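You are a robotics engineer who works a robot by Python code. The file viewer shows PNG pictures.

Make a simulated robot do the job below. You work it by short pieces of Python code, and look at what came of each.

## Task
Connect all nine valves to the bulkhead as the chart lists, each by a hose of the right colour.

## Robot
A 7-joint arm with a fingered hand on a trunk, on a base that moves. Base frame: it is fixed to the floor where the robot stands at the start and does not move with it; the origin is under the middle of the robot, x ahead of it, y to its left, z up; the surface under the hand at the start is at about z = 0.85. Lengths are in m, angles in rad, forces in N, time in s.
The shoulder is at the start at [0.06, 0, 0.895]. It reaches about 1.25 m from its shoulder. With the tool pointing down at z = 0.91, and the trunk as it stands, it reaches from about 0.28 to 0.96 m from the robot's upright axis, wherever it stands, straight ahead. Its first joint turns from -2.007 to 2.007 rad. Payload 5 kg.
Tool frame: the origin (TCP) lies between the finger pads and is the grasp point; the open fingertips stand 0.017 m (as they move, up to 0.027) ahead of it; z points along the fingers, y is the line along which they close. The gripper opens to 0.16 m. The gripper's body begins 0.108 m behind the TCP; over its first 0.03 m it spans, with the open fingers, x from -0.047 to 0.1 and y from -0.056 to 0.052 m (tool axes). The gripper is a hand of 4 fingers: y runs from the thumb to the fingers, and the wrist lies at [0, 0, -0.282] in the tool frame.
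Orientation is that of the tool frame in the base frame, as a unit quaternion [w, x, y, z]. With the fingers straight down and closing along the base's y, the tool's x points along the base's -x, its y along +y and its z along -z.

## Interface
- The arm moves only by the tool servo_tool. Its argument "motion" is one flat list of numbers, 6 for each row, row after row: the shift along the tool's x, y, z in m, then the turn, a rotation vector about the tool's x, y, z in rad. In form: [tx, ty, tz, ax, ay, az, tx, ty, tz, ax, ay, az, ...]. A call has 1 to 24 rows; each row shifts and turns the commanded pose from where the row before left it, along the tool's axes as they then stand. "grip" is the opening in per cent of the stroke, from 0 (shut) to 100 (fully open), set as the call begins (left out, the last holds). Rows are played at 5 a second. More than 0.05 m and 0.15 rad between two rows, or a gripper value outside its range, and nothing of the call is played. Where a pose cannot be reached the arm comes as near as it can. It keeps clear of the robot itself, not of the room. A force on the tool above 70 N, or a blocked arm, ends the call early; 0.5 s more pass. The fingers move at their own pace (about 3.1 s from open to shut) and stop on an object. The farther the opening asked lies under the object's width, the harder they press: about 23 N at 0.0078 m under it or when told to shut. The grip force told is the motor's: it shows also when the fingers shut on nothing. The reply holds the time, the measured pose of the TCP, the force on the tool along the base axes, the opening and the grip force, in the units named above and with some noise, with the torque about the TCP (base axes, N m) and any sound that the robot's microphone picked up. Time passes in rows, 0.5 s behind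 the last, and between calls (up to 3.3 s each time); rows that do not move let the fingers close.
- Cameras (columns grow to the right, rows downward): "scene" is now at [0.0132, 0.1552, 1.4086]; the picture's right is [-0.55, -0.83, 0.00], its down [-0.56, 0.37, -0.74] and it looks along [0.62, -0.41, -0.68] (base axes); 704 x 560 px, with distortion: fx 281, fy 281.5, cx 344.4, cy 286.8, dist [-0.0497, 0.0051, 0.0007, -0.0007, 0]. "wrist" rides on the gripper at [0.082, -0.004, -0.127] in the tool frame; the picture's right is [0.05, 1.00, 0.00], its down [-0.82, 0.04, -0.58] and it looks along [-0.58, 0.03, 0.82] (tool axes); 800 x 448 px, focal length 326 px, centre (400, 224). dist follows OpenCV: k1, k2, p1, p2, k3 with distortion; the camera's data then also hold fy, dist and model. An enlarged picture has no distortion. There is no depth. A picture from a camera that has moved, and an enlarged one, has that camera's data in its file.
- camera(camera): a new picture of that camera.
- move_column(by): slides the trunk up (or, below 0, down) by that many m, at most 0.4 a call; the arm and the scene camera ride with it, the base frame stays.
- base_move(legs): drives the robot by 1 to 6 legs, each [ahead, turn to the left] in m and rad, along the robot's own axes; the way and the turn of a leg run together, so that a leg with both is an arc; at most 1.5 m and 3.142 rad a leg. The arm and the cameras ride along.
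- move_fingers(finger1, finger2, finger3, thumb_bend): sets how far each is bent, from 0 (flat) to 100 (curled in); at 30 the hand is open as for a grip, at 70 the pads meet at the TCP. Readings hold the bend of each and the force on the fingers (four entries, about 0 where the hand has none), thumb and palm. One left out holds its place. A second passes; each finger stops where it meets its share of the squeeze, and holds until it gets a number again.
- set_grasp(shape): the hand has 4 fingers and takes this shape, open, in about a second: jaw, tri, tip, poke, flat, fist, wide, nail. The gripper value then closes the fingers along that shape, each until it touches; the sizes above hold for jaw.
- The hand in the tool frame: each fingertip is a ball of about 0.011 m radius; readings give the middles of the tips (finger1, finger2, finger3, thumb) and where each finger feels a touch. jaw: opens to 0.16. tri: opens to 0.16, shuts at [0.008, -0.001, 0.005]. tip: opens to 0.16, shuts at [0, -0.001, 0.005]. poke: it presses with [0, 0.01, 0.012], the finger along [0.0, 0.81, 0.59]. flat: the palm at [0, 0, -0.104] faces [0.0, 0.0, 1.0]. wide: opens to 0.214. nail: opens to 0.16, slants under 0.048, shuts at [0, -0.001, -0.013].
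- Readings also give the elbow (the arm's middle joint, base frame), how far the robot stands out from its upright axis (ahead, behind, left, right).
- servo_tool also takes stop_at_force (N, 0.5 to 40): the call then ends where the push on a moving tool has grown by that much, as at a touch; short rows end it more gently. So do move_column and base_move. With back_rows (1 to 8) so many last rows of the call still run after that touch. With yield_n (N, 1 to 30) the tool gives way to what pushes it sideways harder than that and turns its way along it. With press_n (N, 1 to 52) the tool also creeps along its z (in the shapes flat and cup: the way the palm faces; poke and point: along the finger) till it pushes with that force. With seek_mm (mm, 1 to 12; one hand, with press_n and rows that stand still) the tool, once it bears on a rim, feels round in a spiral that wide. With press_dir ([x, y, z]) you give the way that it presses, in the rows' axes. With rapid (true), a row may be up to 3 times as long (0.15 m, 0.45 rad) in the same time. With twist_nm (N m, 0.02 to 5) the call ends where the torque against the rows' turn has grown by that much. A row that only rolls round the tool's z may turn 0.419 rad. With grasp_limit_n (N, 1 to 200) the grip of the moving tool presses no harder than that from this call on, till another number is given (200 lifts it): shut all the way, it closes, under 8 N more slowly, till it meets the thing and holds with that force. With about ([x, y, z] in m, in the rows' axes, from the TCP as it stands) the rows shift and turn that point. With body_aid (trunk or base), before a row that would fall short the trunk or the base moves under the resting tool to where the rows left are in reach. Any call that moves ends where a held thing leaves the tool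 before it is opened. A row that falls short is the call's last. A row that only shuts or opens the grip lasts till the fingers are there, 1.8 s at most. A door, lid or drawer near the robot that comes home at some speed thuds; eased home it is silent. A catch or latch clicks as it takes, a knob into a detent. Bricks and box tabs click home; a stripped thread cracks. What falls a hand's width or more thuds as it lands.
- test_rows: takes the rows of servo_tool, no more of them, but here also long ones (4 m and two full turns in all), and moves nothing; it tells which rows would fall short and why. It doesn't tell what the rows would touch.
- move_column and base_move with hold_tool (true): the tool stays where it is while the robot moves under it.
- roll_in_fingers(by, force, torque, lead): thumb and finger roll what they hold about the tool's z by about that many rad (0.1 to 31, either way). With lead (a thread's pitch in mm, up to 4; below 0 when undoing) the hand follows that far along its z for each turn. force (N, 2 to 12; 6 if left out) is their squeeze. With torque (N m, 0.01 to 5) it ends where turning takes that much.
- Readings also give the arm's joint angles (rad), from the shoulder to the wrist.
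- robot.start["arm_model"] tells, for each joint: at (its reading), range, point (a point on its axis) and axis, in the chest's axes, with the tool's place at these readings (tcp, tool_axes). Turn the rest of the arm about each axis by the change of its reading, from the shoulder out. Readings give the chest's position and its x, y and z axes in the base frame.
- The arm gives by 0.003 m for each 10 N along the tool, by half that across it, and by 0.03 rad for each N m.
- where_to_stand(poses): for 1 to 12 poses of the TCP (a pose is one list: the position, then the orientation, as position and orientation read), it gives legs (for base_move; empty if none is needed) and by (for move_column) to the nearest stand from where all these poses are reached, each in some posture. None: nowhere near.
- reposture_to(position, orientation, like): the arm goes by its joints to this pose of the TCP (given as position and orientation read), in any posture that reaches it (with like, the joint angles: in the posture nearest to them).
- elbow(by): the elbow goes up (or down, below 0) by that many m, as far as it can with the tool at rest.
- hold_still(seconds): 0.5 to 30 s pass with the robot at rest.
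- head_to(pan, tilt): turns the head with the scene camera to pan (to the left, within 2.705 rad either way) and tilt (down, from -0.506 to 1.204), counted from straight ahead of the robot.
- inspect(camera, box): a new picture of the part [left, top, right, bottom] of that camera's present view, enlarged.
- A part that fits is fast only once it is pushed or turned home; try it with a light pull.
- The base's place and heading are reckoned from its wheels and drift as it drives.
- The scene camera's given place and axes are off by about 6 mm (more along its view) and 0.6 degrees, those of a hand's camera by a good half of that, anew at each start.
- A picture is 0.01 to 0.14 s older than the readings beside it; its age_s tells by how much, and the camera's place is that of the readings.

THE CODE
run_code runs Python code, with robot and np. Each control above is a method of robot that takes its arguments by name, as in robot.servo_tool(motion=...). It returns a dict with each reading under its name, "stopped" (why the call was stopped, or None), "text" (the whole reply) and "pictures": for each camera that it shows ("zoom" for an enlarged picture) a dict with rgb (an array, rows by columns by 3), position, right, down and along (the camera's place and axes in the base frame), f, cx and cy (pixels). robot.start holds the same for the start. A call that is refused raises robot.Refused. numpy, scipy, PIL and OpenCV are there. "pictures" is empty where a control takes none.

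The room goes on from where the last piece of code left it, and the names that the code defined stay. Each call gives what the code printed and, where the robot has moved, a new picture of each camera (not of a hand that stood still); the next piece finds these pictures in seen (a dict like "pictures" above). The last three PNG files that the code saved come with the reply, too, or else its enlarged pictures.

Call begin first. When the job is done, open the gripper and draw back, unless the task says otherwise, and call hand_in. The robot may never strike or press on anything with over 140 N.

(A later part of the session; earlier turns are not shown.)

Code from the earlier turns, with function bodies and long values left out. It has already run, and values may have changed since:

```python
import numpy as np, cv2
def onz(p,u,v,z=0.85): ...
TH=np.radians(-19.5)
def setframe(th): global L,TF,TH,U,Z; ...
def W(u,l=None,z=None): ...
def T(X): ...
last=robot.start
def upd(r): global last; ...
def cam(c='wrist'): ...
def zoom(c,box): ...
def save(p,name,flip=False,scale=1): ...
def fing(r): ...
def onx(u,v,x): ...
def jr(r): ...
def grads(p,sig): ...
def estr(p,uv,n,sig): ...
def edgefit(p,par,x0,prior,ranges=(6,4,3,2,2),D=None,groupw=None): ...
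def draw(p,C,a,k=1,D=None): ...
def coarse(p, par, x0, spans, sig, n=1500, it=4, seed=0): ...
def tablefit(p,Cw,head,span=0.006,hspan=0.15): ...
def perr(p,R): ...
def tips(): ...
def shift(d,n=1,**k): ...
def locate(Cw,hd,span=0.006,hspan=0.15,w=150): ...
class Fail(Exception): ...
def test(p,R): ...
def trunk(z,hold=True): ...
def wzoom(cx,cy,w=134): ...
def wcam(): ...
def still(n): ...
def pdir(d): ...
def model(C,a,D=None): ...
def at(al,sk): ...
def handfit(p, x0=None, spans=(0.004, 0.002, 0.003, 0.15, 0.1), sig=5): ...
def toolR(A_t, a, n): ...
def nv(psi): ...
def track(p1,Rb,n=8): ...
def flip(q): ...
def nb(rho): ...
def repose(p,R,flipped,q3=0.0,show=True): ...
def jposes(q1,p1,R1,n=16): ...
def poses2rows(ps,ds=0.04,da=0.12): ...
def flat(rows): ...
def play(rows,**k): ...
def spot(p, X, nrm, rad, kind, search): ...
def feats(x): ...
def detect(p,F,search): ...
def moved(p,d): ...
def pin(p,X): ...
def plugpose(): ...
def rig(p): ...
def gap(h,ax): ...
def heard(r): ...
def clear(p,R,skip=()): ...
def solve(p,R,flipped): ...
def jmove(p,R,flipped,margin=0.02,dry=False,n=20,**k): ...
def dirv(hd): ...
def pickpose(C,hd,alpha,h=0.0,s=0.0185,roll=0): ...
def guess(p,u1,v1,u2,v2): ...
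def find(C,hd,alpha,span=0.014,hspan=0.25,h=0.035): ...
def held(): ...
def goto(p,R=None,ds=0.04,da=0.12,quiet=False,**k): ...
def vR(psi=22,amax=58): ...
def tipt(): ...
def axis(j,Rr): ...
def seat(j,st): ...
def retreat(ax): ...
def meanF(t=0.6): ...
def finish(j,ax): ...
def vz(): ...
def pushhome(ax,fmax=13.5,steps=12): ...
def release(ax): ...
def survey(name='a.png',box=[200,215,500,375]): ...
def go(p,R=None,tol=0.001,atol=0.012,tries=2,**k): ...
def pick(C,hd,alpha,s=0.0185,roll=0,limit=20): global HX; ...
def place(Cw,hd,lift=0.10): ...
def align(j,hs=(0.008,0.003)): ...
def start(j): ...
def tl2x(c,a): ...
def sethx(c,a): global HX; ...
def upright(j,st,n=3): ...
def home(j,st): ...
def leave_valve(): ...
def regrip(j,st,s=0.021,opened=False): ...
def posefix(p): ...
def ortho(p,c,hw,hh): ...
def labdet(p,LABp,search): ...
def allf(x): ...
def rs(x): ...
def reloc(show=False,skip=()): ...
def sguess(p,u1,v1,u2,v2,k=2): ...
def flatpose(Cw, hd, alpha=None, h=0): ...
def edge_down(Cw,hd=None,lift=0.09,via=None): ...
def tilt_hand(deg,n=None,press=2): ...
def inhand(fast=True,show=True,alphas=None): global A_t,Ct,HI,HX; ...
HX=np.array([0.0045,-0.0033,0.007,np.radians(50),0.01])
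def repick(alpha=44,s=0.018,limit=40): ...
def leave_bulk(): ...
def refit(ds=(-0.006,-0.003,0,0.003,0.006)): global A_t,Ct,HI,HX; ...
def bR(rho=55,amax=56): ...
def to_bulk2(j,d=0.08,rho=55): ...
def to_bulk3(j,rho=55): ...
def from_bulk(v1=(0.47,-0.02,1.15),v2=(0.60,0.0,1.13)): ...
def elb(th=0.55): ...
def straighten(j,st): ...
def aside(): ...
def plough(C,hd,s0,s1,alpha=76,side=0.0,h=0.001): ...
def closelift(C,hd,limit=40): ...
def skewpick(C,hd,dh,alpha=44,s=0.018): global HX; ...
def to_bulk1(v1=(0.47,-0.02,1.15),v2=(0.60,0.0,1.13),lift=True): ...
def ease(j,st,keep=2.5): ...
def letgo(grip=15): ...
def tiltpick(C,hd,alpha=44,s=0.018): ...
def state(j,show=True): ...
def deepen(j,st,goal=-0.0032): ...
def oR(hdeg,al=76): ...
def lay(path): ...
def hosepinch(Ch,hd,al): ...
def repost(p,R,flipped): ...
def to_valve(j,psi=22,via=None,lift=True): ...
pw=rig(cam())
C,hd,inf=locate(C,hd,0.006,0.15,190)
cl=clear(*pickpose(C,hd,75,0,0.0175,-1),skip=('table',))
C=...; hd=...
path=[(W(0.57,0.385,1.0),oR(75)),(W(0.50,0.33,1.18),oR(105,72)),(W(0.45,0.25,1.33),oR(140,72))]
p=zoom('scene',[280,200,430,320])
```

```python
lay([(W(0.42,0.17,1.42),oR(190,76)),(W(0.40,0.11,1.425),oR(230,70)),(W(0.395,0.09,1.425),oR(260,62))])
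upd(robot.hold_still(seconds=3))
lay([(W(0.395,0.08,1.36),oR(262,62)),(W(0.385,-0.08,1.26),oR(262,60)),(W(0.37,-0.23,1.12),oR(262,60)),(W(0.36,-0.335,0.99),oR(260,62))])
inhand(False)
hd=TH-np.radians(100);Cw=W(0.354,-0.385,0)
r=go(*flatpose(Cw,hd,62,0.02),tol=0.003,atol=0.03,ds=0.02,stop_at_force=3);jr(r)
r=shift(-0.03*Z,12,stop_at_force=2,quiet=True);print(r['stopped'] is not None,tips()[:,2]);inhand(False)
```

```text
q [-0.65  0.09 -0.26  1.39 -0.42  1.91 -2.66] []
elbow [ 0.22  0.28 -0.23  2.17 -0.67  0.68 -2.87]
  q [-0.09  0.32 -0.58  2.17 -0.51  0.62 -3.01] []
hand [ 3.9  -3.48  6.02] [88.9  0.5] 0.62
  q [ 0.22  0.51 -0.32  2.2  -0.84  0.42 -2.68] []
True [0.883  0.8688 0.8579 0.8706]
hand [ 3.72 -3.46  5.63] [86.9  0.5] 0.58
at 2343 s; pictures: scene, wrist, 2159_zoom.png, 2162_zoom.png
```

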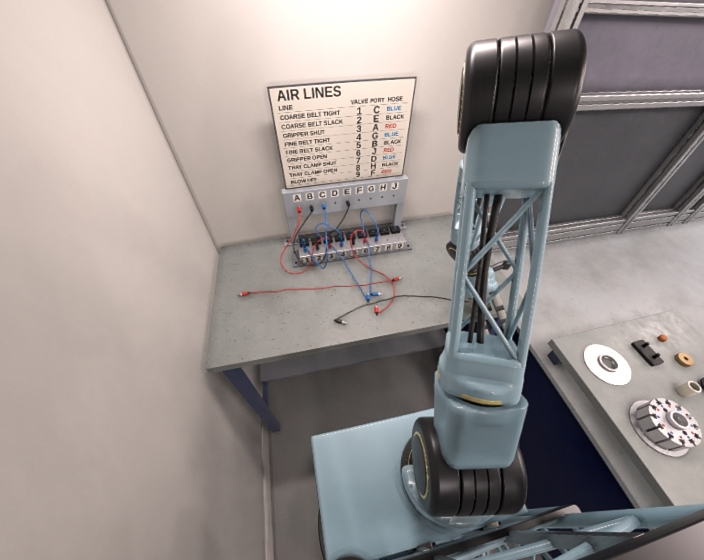

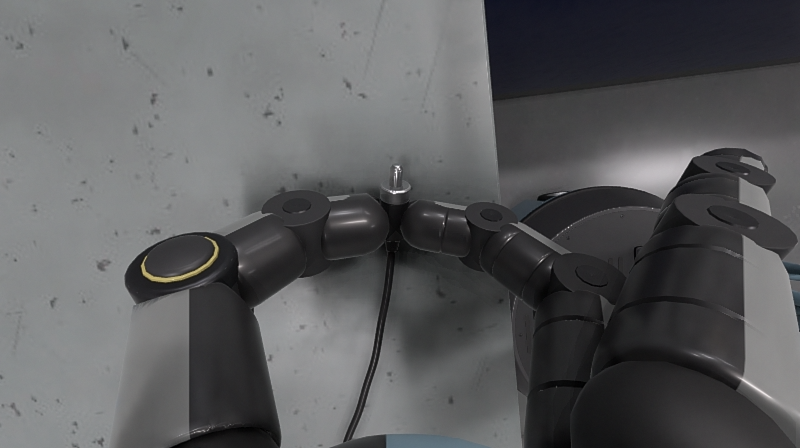

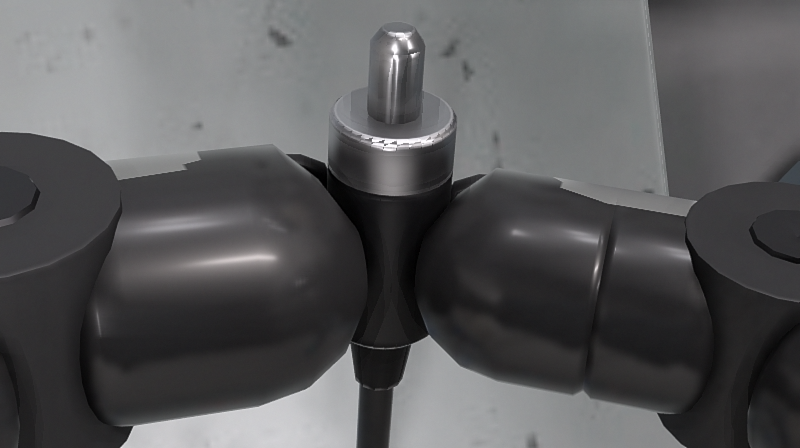

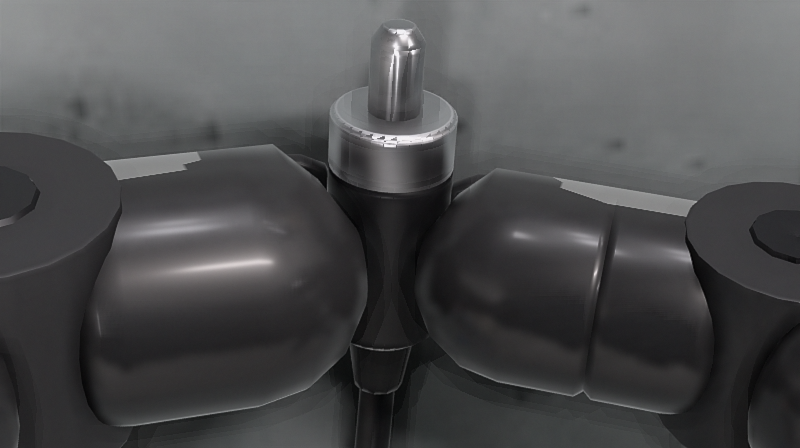

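```python
C,hd=letgo();shift(0.014*Z,3,quiet=True);tiltpick(C,hd,41,0.0195)
```

```text
lies at [ 0.3536 -0.3853  0.8589] -105.5 0.85
skew 0
touch: tips z [0.8871 0.8616 0.8417 0.8637] [0.1, 0.0, 0.0, 0.0, 1.1, 0.1]
[19.0, 74.0, 17.0, 58.0] [[0.0296, 0.1048, 0.0008], [-0.0005, 0.0108, -0.0116], [-0.0301, 0.1082, -0.0029], [0.0, -0.0179, -0.0143]] 0.0057 [0.0, 3.7, 0.1, 0.1, 4.4, 0.0] 4.6
[1.0, 74.0, 3.0, 59.0] [[0.0305, 0.1259, -0.0151], [0.0003, 0.0103, -0.0105], [-0.0302, 0.1235, -0.0135], [0.0002, -0.0154, -0.0127]] 0.129 [0.0, 8.8, 0.0, 0.0, 8.8, 0.0] 8.9
hand [ 2.01 -3.46 10.17] [53.7  1.1] 0.68
at 2362 s; pictures: scene, wrist, a.png, b.png
```

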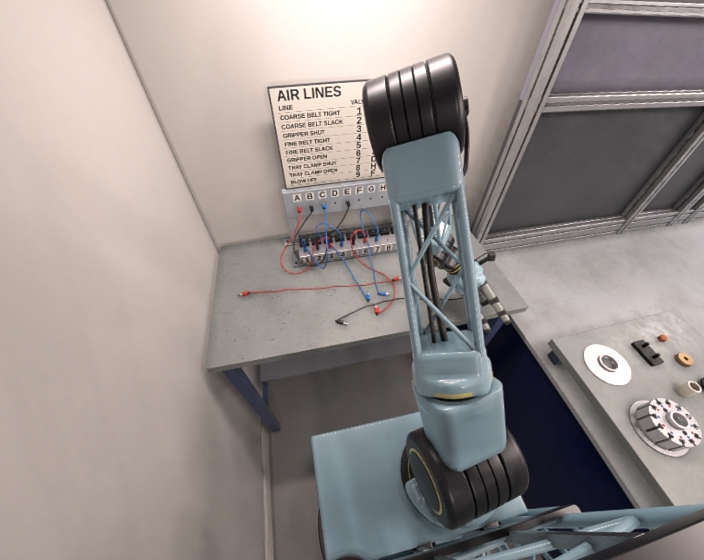

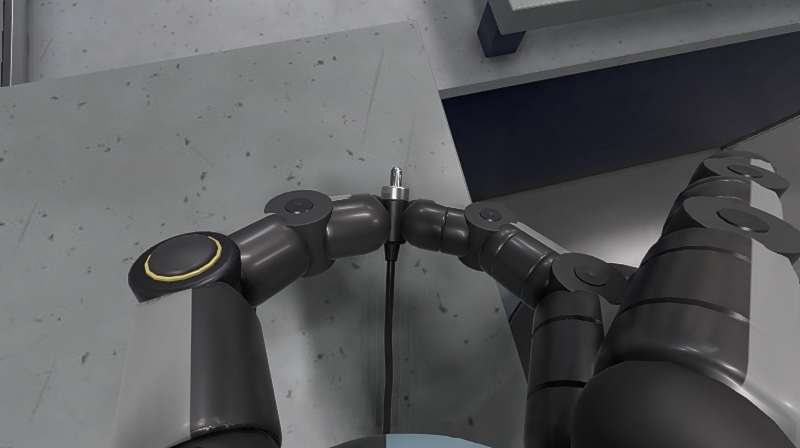

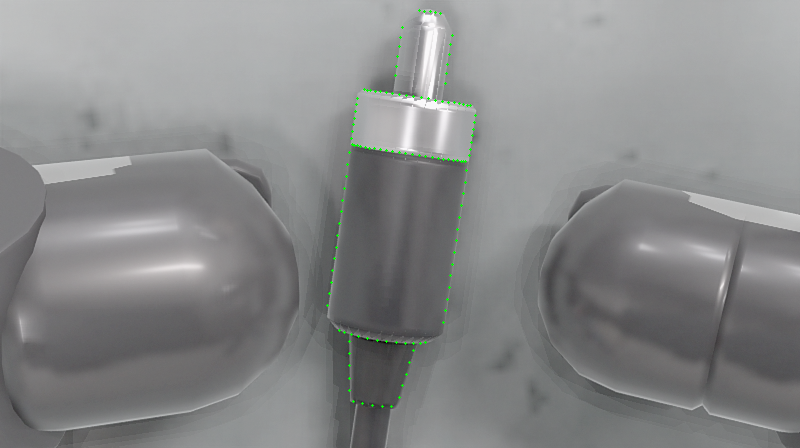

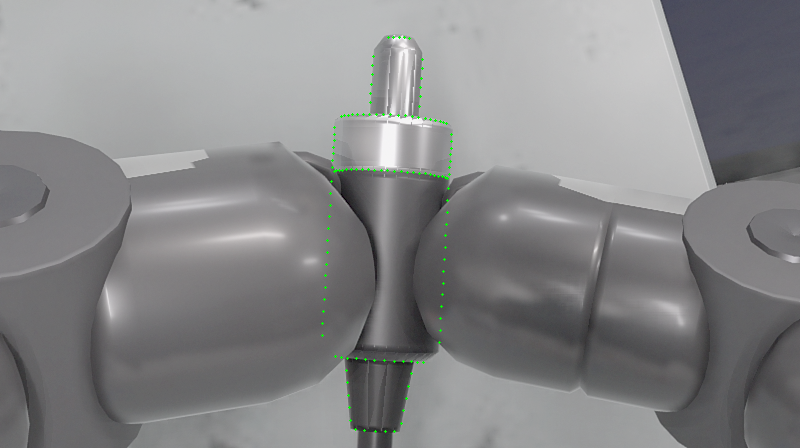

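```python
C,hd=letgo();shift(0.012*Z,3,quiet=True);tiltpick(C,hd,41,0.019)
```

```text
lies at [ 0.3543 -0.3886  0.8555] -104.1 0.88
skew 0
touch: tips z [0.8823 0.8616 0.8404 0.8631] [0.0, 0.0, 0.1, 0.1, 0.8, 0.0]
[19.0, 74.0, 22.0, 59.0] [[0.0302, 0.1039, 0.0005], [-0.0004, 0.0124, -0.012], [-0.0301, 0.1008, 0.0027], [0.001, -0.017, -0.0134]] 0.0055 [0.0, 5.0, 0.0, 0.1, 4.7, 0.1] 4.9
[2.0, 74.0, 2.0, 59.0] [[0.0299, 0.1245, -0.0141], [0.001, 0.0108, -0.0106], [-0.0293, 0.1238, -0.0147], [0.001, -0.017, -0.0134]] 0.1291 [0.0, 8.8, 0.1, 0.1, 8.8, 0.0] 8.9
hand [ 0.37 -3.02  7.44] [42.4  0.5] 0.65
at 2383 s; pictures: scene, wrist, a.png, b.png
```

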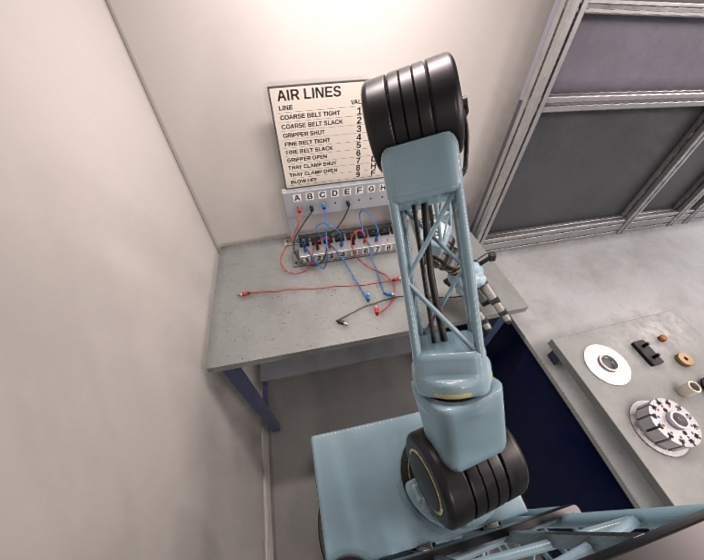

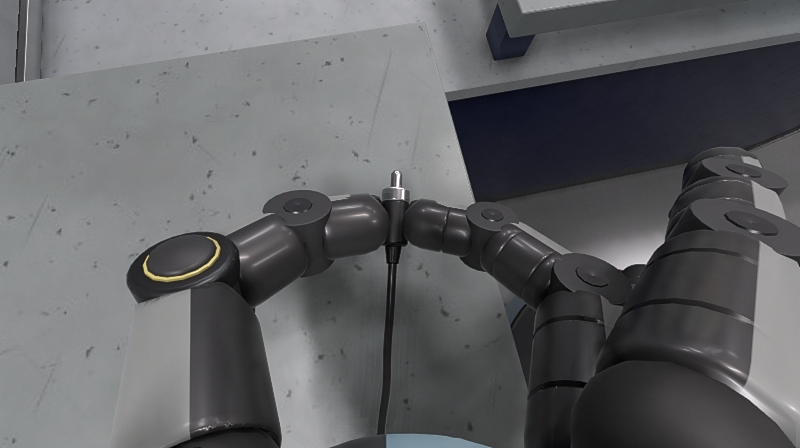

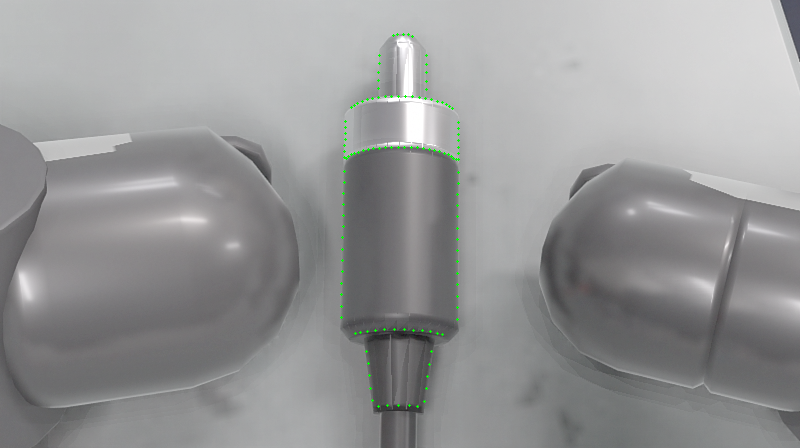

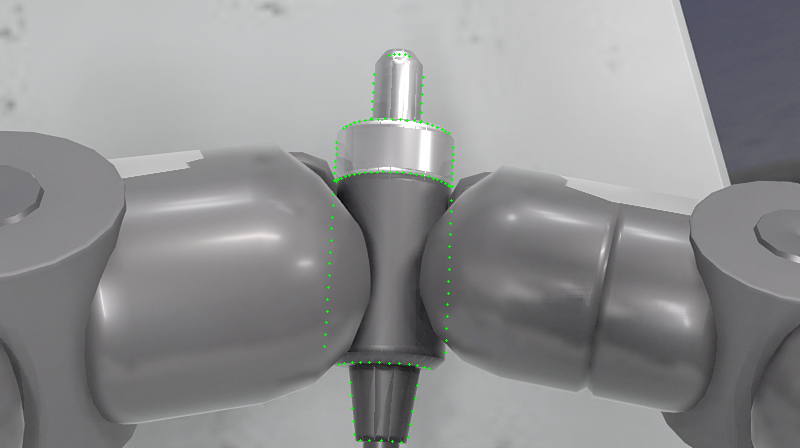

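```python
st=to_valve(7);print(T(np.array(last['elbow'])))
save(rig(cam()),'a.png',True,1.5)
```

```text
other posture [ 1.62  0.64  1.35  2.02 -0.2   0.42 -2.29] [ 0.6   0.25 -0.    2.02 -2.1  -0.7  -0.19]
elbow [ 1.43  0.41  1.01  2.02  0.51  0.46 -2.91]
  q [ 1.43  0.41  1.01  2.02  0.51  0.46 -2.91] ['out of reach, approached as far as the arm can: row 1']
elbow [ 1.    0.45  0.77  2.02  0.71  0.28 -2.97]
hand [ 1.45 -3.03  8.97] [50.7  0.4] 0.67
  q [ 1.11  0.9   1.    1.99  0.37 -0.07 -2.92] []
  h 20.0 lat [-2.4  0.6  0. ] tilt 0.3 alpha 51.8 inl 0.71 sd 0.2
[ 0.1306 -0.3479  1.3897]
at 2409 s; pictures: scene, wrist, a.png
```

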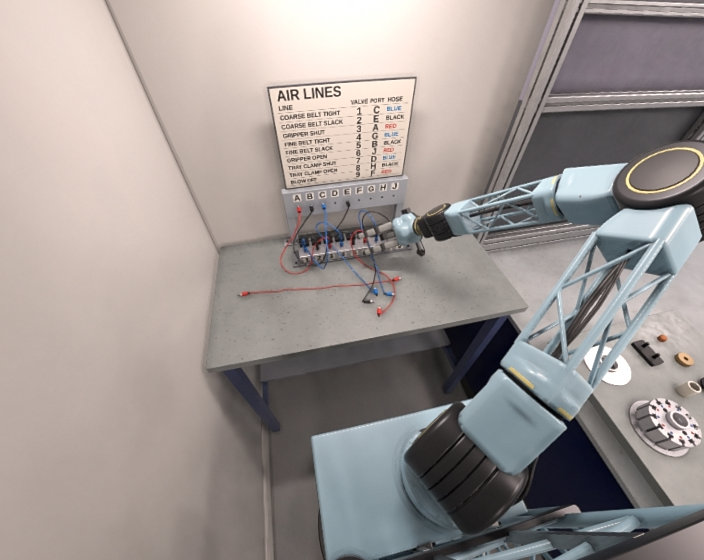

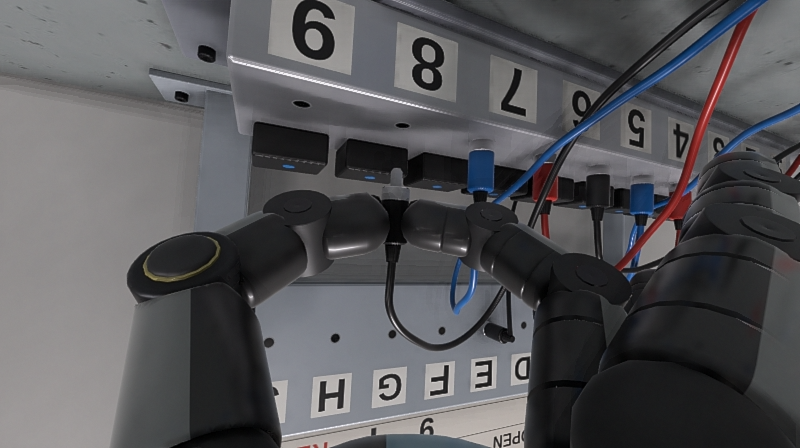

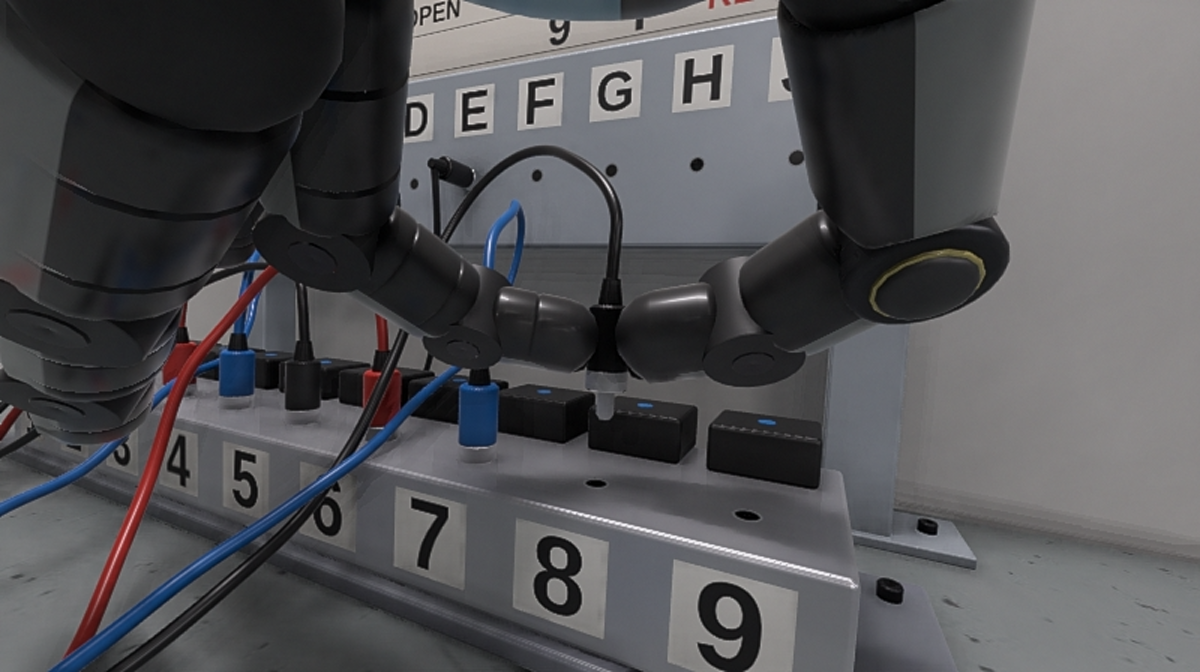

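```python
st=start(7);jr(last)
st=regrip(7,st)
if st['tilt']>5:st=straighten(7,st)
save(wzoom(390,195,260),'b.png',True)
```

```text
h 19.9 lat [-2.5  0.5  0. ] tilt 0.3 alpha 51.8 inl 0.71 sd 0.2
  h 9.6 lat [ 0.9  1.  -0. ] tilt 0.2 alpha 51.7 inl 0.75 sd 0.1
  h 3.0 lat [ 0.3 -0.8 -0. ] tilt 0.1 alpha 51.5 inl 0.72 sd 0.1
  h -2.1 lat [-0.2 -0.1  0. ] tilt 0.8 alpha 50.7 inl 0.62 sd 0.2
  h -2.1 lat [-0.1 -0.   0. ] tilt 0.5 alpha 51.2 inl 0.66 sd 0.2
   F [-0.5  1.1  2.7] slip 0.0
  h -2.9 lat [-0.  -0.1  0. ] tilt 1.8 alpha 53.4 inl 0.64 sd 0.2
   F [-0.4 -0.   2.7] slip 0.7
  h -3.0 lat [-0.2 -0.1  0. ] tilt 0.3 alpha 51.9 inl 0.65 sd 0.2
   F [1.  0.9 3.8] slip 0.0
  h -3.7 lat [-0.3 -0.2  0. ] tilt 1.2 alpha 52.7 inl 0.57 sd 0.2
   F [ 1.3 -0.1  2.1] slip 1.8
  q [ 1.09  0.92  0.95  2.   -0.04 -0.1  -2.54] []
  h -3.7 lat [-0.2 -0.1  0. ] tilt 1.1 alpha 52.6 inl 0.81 sd 0.2
  h -3.5 lat [-0.5  0.5  0. ] tilt 0.1 alpha 51.5 inl 0.76 sd 0.2
   [0.0, 19.4, 0.0, 0.0, 19.5, 0.0] [None, [-0.0006, 0.006, -0.0129], None, [0.0002, -0.0054, -0.0149]] [-0.2  0.3  4.1]
  h -3.4 lat [-0.1 -0.1  0. ] tilt 0.4 alpha 51.1 inl 0.63 sd 0.2
at 2430 s; pictures: scene, wrist, a.png, b.png
```

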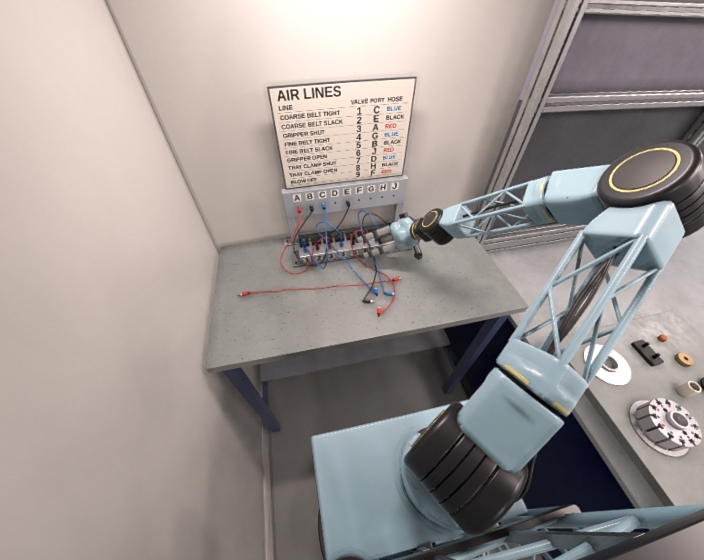

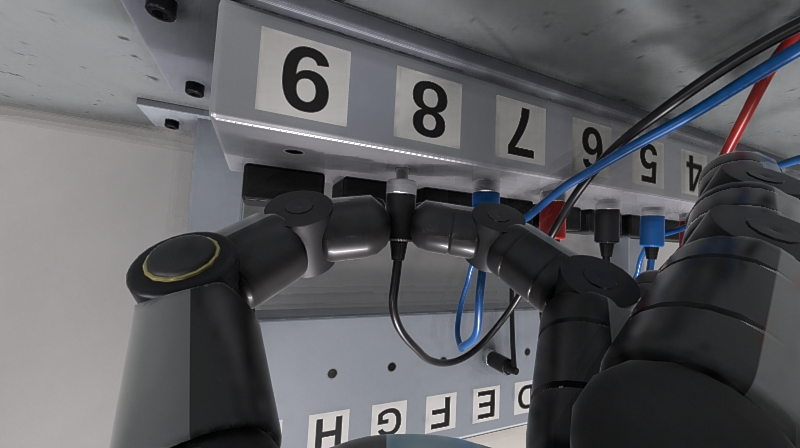

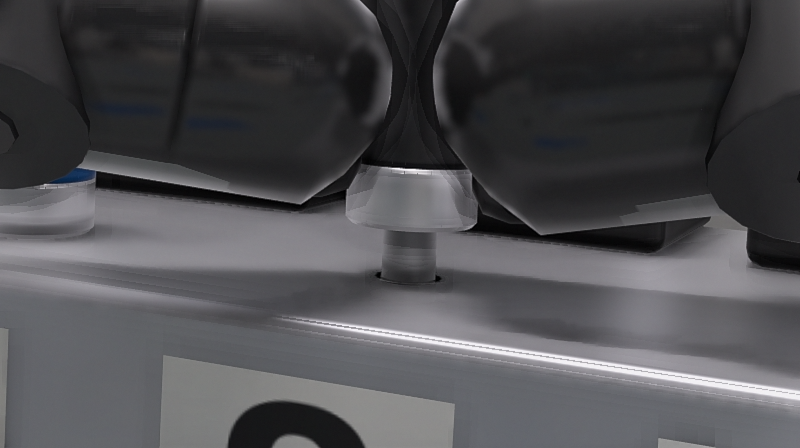

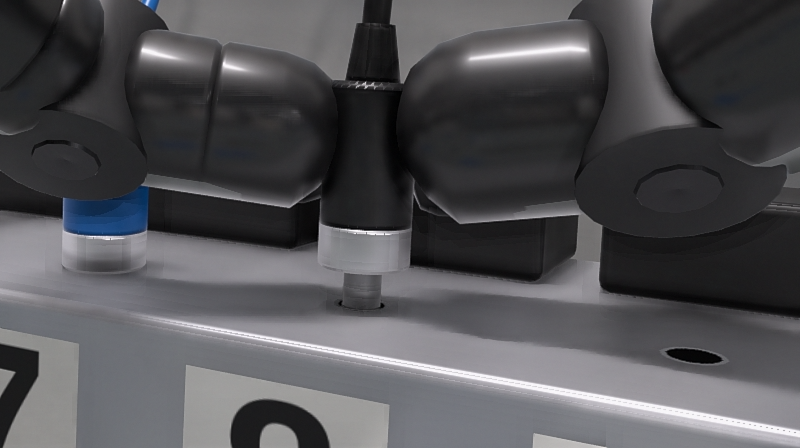

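```python
home(7,st);leave_valve();elb();jr(last)
aside();sv=survey('b.png')
p=zoom('scene',[320,205,440,325]);save(p,'c.png',scale=2)
```

```text
push [0.  0.  7.5] [];   push [-1.8  1.4 11.6] [];   push [-0.   0.1  9.6] ['heard: snap'];   push [ 2.5  2.4 10.2] [];   push [ 1.6  1.8 14.7] [];
  h -9.2 lat [-0.   0.1  0. ] tilt 1.1 alpha 50.5 inl 0.59 sd 0.2
t 2442.8 T [ 0.6246 -0.1576  0.9729] F [-0.   0.4 -0.4] M [ 0.01 -0.01 -0.01] w 0.0169 gf 0.1 stop None
[]
elbow [ 1.58  0.55  1.27  2.12  0.53  0.26 -2.96]
  q [ 1.58  0.55  1.27  2.12  0.53  0.26 -2.96] ['out of reach, approached as far as the arm can: row 1']
  q [ 0.77  0.45  0.44  1.85 -1.08  1.18 -2.56] []
at 2451 s; pictures: scene, wrist, a.png, b.png, c.png
```

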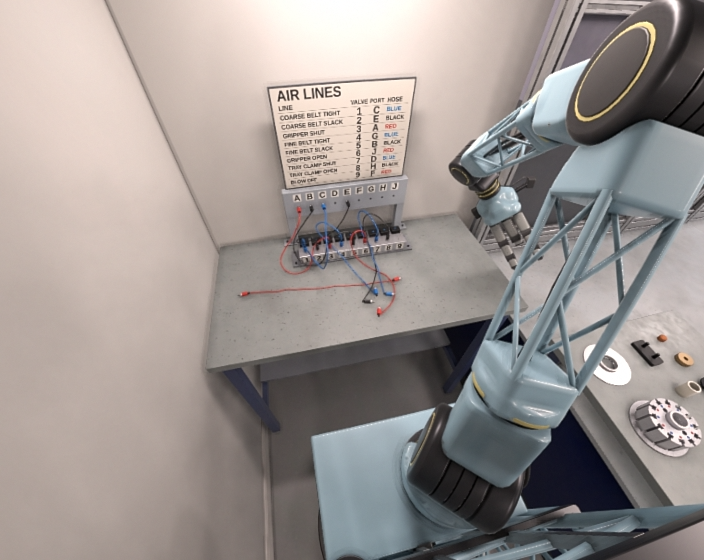

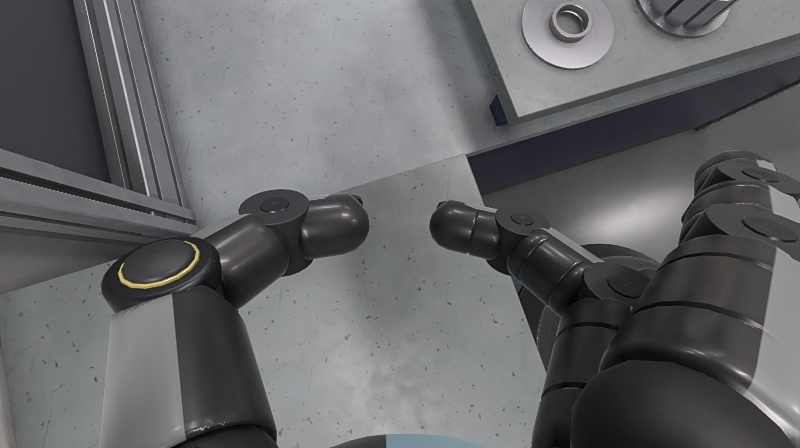

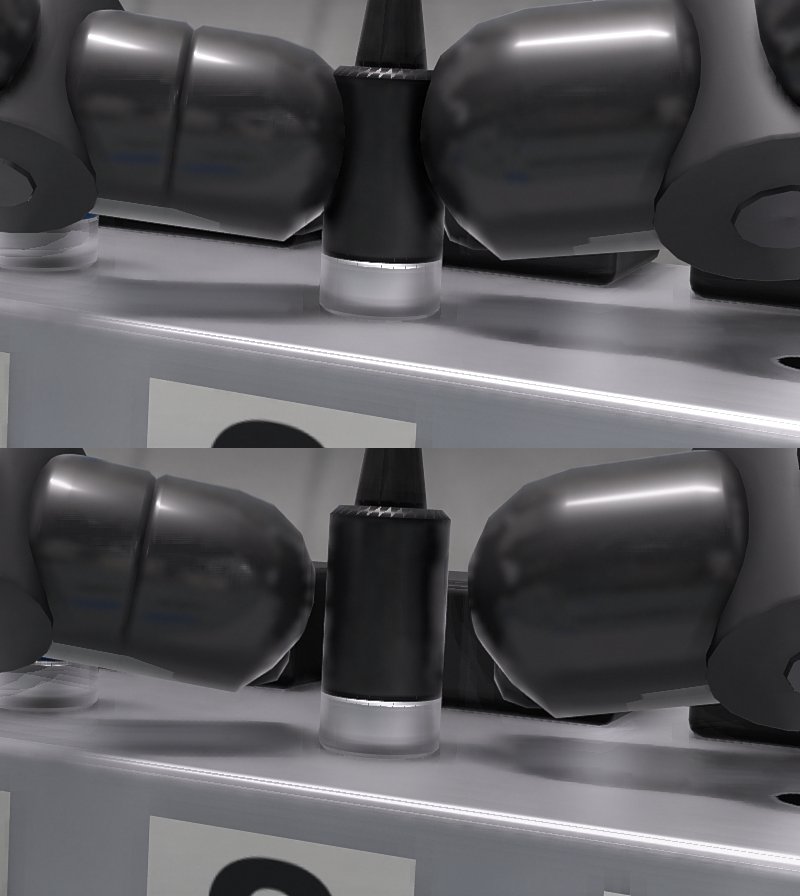

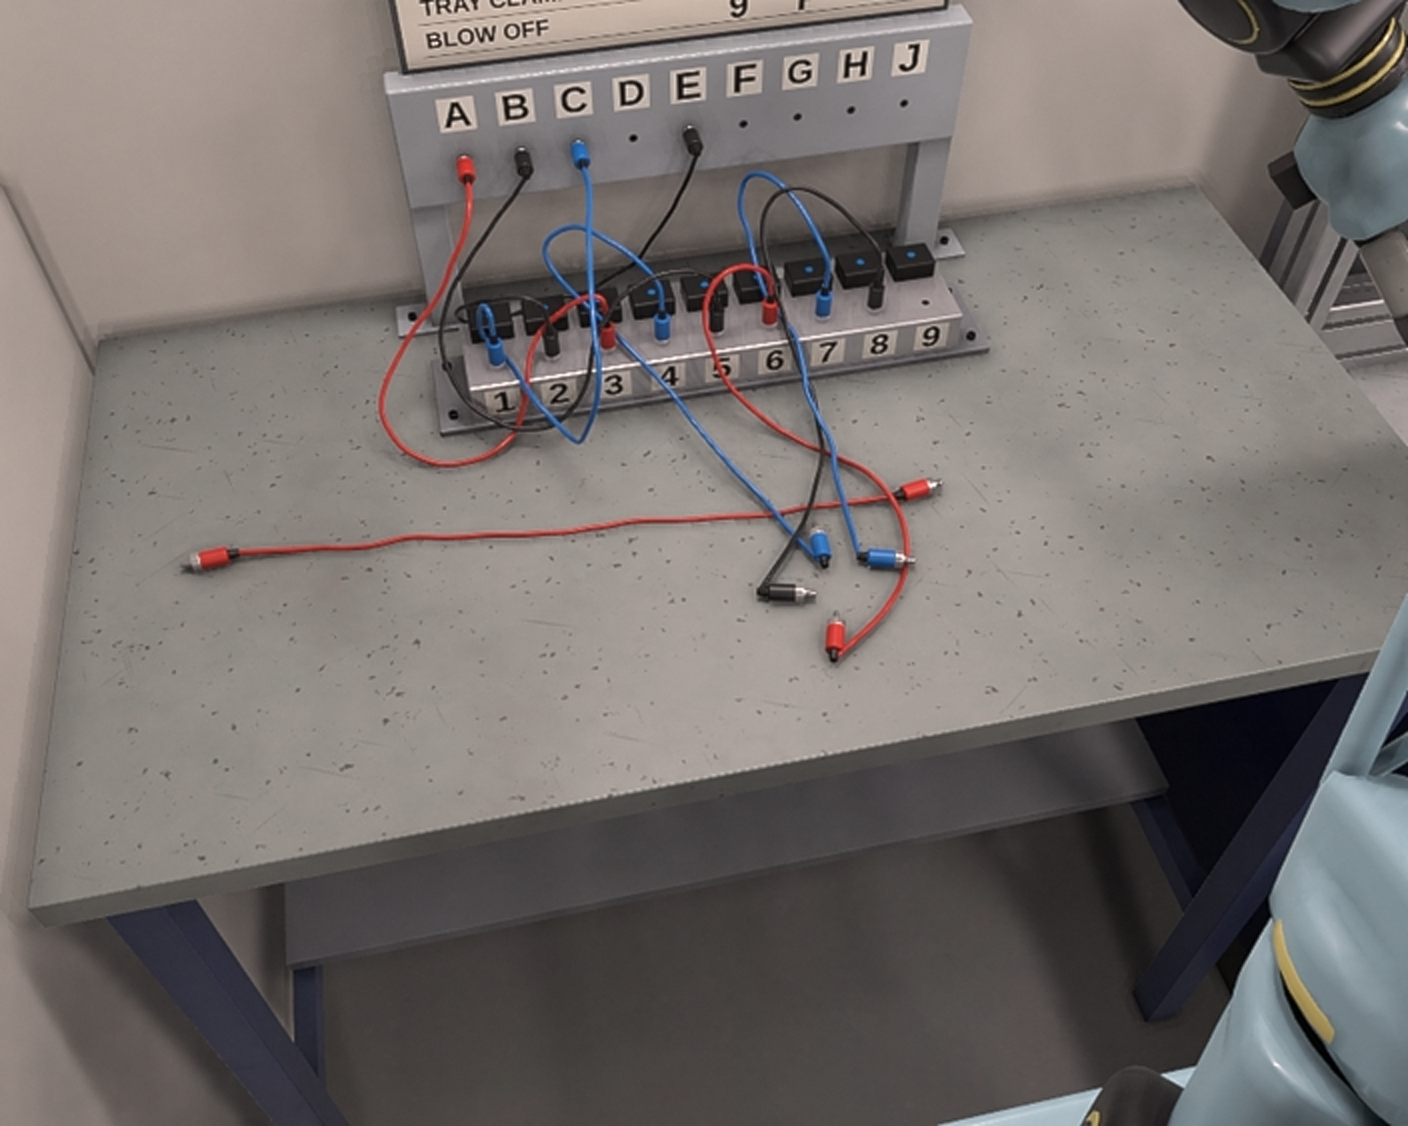

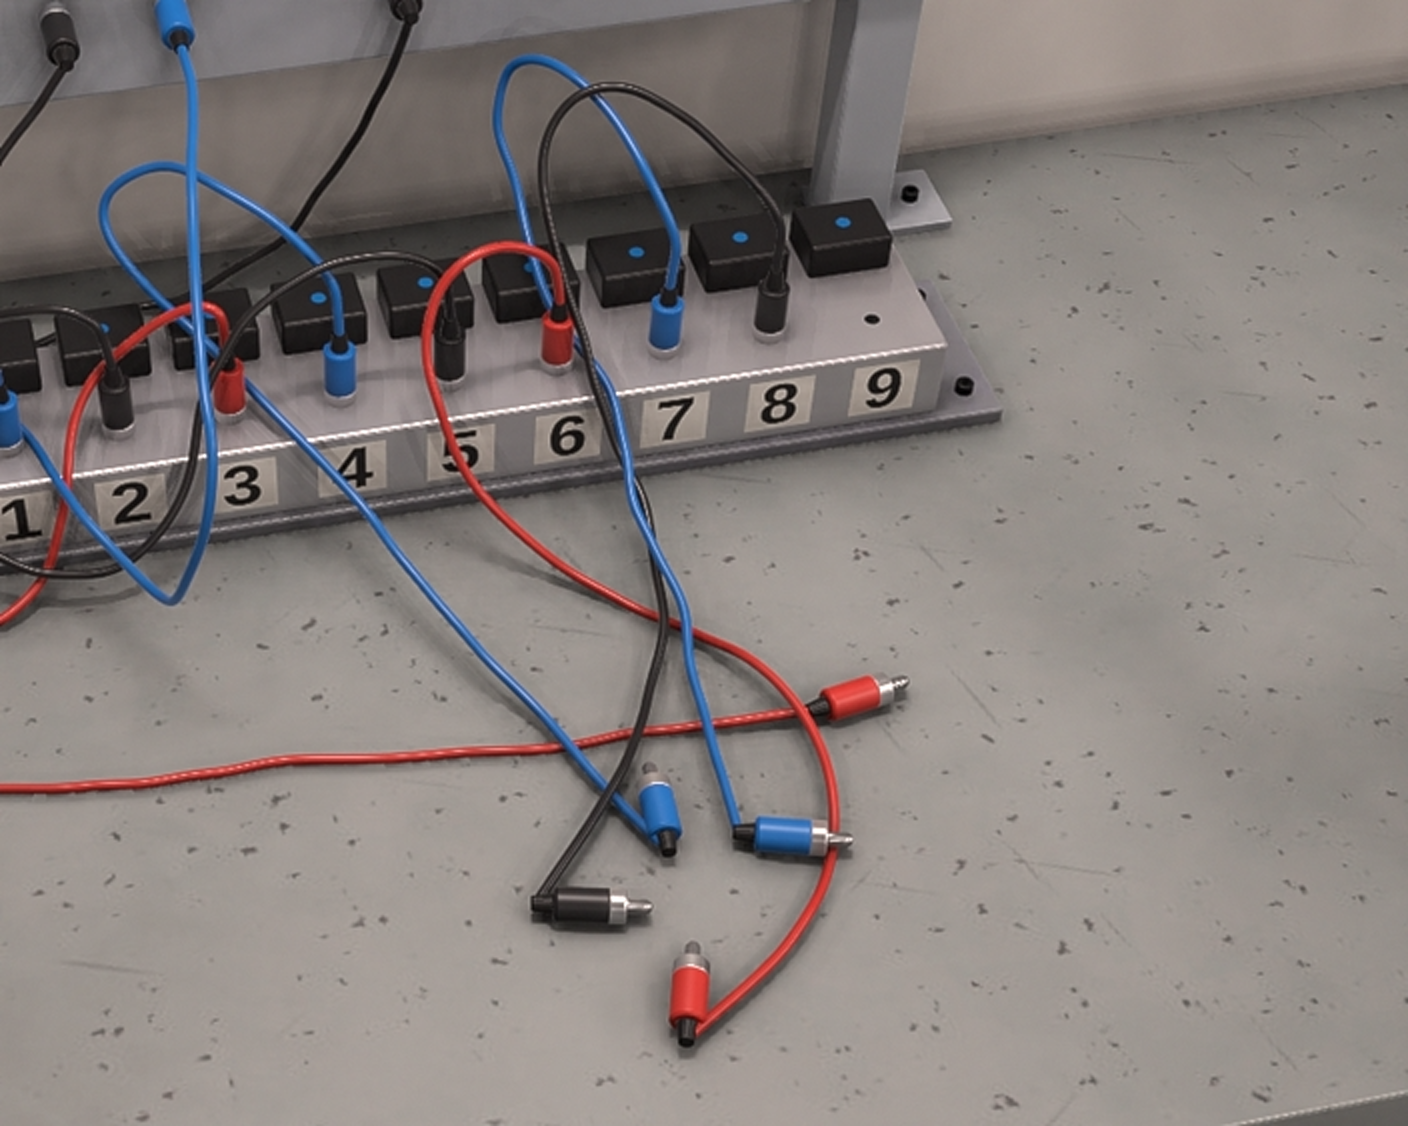

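```python
C,hd=sguess(sv,934,485,905,492)
print(solve(*pickpose(C,hd,76,0.0),False).round(2))
elb(0.3)
p,R=pickpose(C,hd-0.1,74,0.12)
r=jmove(p,R,False,margin=0.04);jr(r)
C,hd=find(C,hd-0.1,74,0.016,0.3,h=0.045);jr(last)
print(solve(*pickpose(C,hd,75,0.0),False).round(2))
```

```text
guess [ 0.5159 -0.1456  0.8565] -84
[ 0.11  0.57  0.    2.01 -0.47  0.55 -2.95]
elbow [ 0.58  0.42  0.19  1.85 -0.99  1.1  -2.62]
  q [ 0.47  0.45  0.48  1.95 -0.64  0.89 -2.75] []
found [ 0.5155 -0.1373  0.8587] -80.7 0.91
  q [ 0.42  0.55  0.42  1.99 -0.74  0.77 -2.64] []
[ 0.08  0.57  0.    2.03 -0.51  0.54 -2.95]
at 2460 s; pictures: scene, wrist, a.png
```

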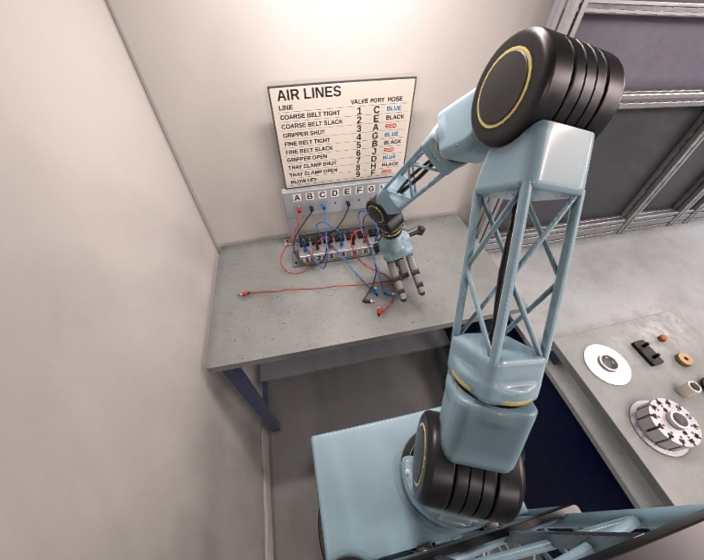

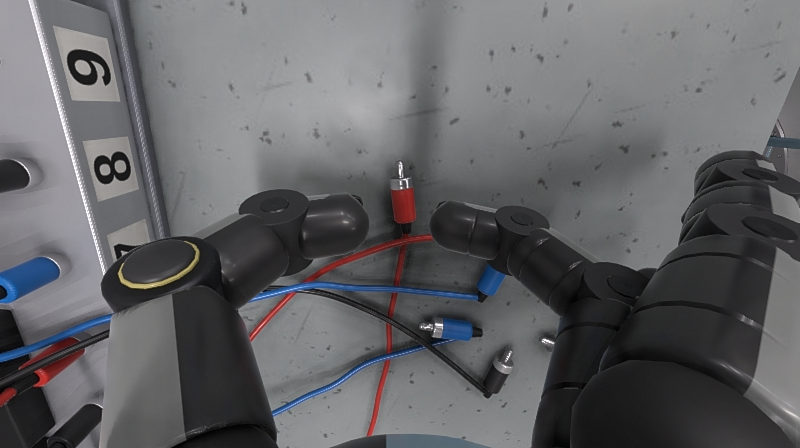

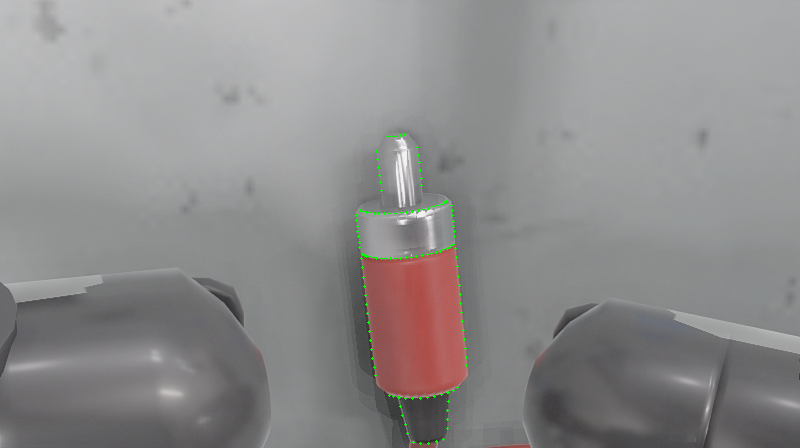

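```python
C,hd=pick(C,hd,75,s=0.014,roll=-1,limit=40)
upd(robot.move_fingers(finger1=5,finger3=6));upd(robot.move_fingers(finger1=0,finger3=0))
r=go(*flatpose(W(0.48,-0.30,0),TH-np.radians(100),68,0.025),tol=0.004,atol=0.04,ds=0.02,stop_at_force=3);jr(r)
hd=TH-np.radians(116);Cw=W(0.356,-0.43,0)
r=go(*flatpose(Cw,hd,64,0.02),tol=0.003,atol=0.03,ds=0.02,stop_at_force=3);jr(r)
r=shift(-0.03*Z,12,stop_at_force=2,quiet=True);print(r['stopped'] is not None,tips()[:,2]);inhand(False)
```

```text
touch: tips z [0.8738 0.8621 0.8598 0.863 ] [0.0, 0.0, 0.6, 0.1, 0.3, 0.0]
[22.0, 74.0, 6.0, 58.0] [[0.0297, 0.1016, 0.0013], [0.0002, 0.0108, -0.0123], [-0.0297, 0.12, -0.0116], [-0.0007, -0.0172, -0.014]] 0.0051 [0.0, 3.6, 4.6, 0.0, 3.9, 0.0] 4.9
[4.0, 74.0, 4.0, 59.0] [[0.0303, 0.1214, -0.0129], [0.0001, 0.0113, -0.0123], [-0.0301, 0.123, -0.0133], [-0.0007, -0.0166, -0.0133]] 0.1277 [0.1, 8.5, 0.0, 0.1, 8.5, 0.1] 8.4
hand [ 2.55 -3.26 10.41] [89.9  0.3] 0.58
  q [ 0.52  0.58  0.27  1.97 -0.83  0.74 -2.61] []
  q [ 0.65  0.56  0.11  2.04 -0.87  0.69 -2.53] []
True [0.8851 0.8682 0.8587 0.8688]
hand [ 1.99 -3.4   8.26] [74.3  0.7] 0.6
at 2499 s; pictures: scene, wrist, b.png
```

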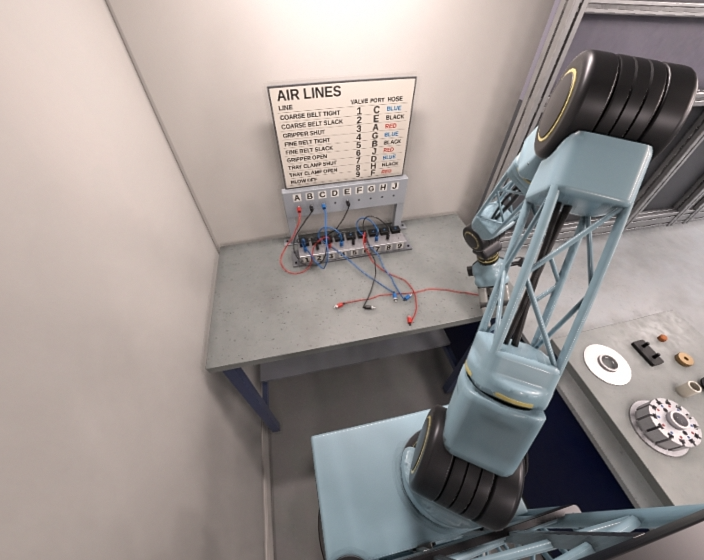

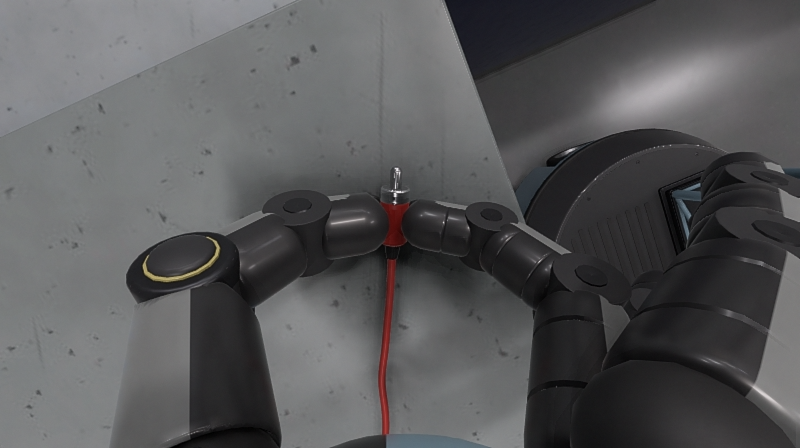

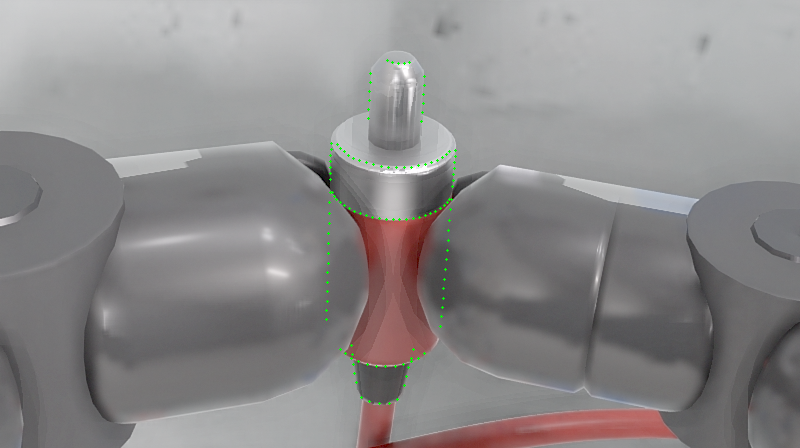

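```python
C,hd=letgo();shift(0.014*Z,3,quiet=True);tiltpick(C,hd,41,0.019)
if HX[3]>np.radians(49):
    C,hd=letgo();shift(0.012*Z,3,quiet=True);tiltpick(C,hd,41,0.019)
```

```text
lies at [ 0.36   -0.4351  0.8589] -113.5 0.86
skew 0
touch: tips z [0.8869 0.8614 0.8413 0.8637] [0.0, 0.0, 0.0, 0.0, 2.0, 0.0]
[16.0, 74.0, 15.0, 58.0] [[0.0299, 0.1091, -0.003], [-0.0004, 0.0123, -0.0122], [-0.0299, 0.1102, -0.0029], [-0.0002, -0.018, -0.014]] 0.006 [0.0, 3.7, 0.5, 0.1, 4.5, 0.0] 4.2
[4.0, 74.0, 4.0, 59.0] [[0.0298, 0.1233, -0.0138], [0.0003, 0.0111, -0.0106], [-0.0297, 0.1197, -0.0113], [0.0, -0.017, -0.0142]] 0.1281 [0.1, 9.0, 0.0, 0.0, 9.0, 0.0] 8.9
hand [ 1.2  -3.07  7.73] [43.8 -1.5] 0.65
at 2520 s; pictures: scene, wrist, a.png, b.png
```

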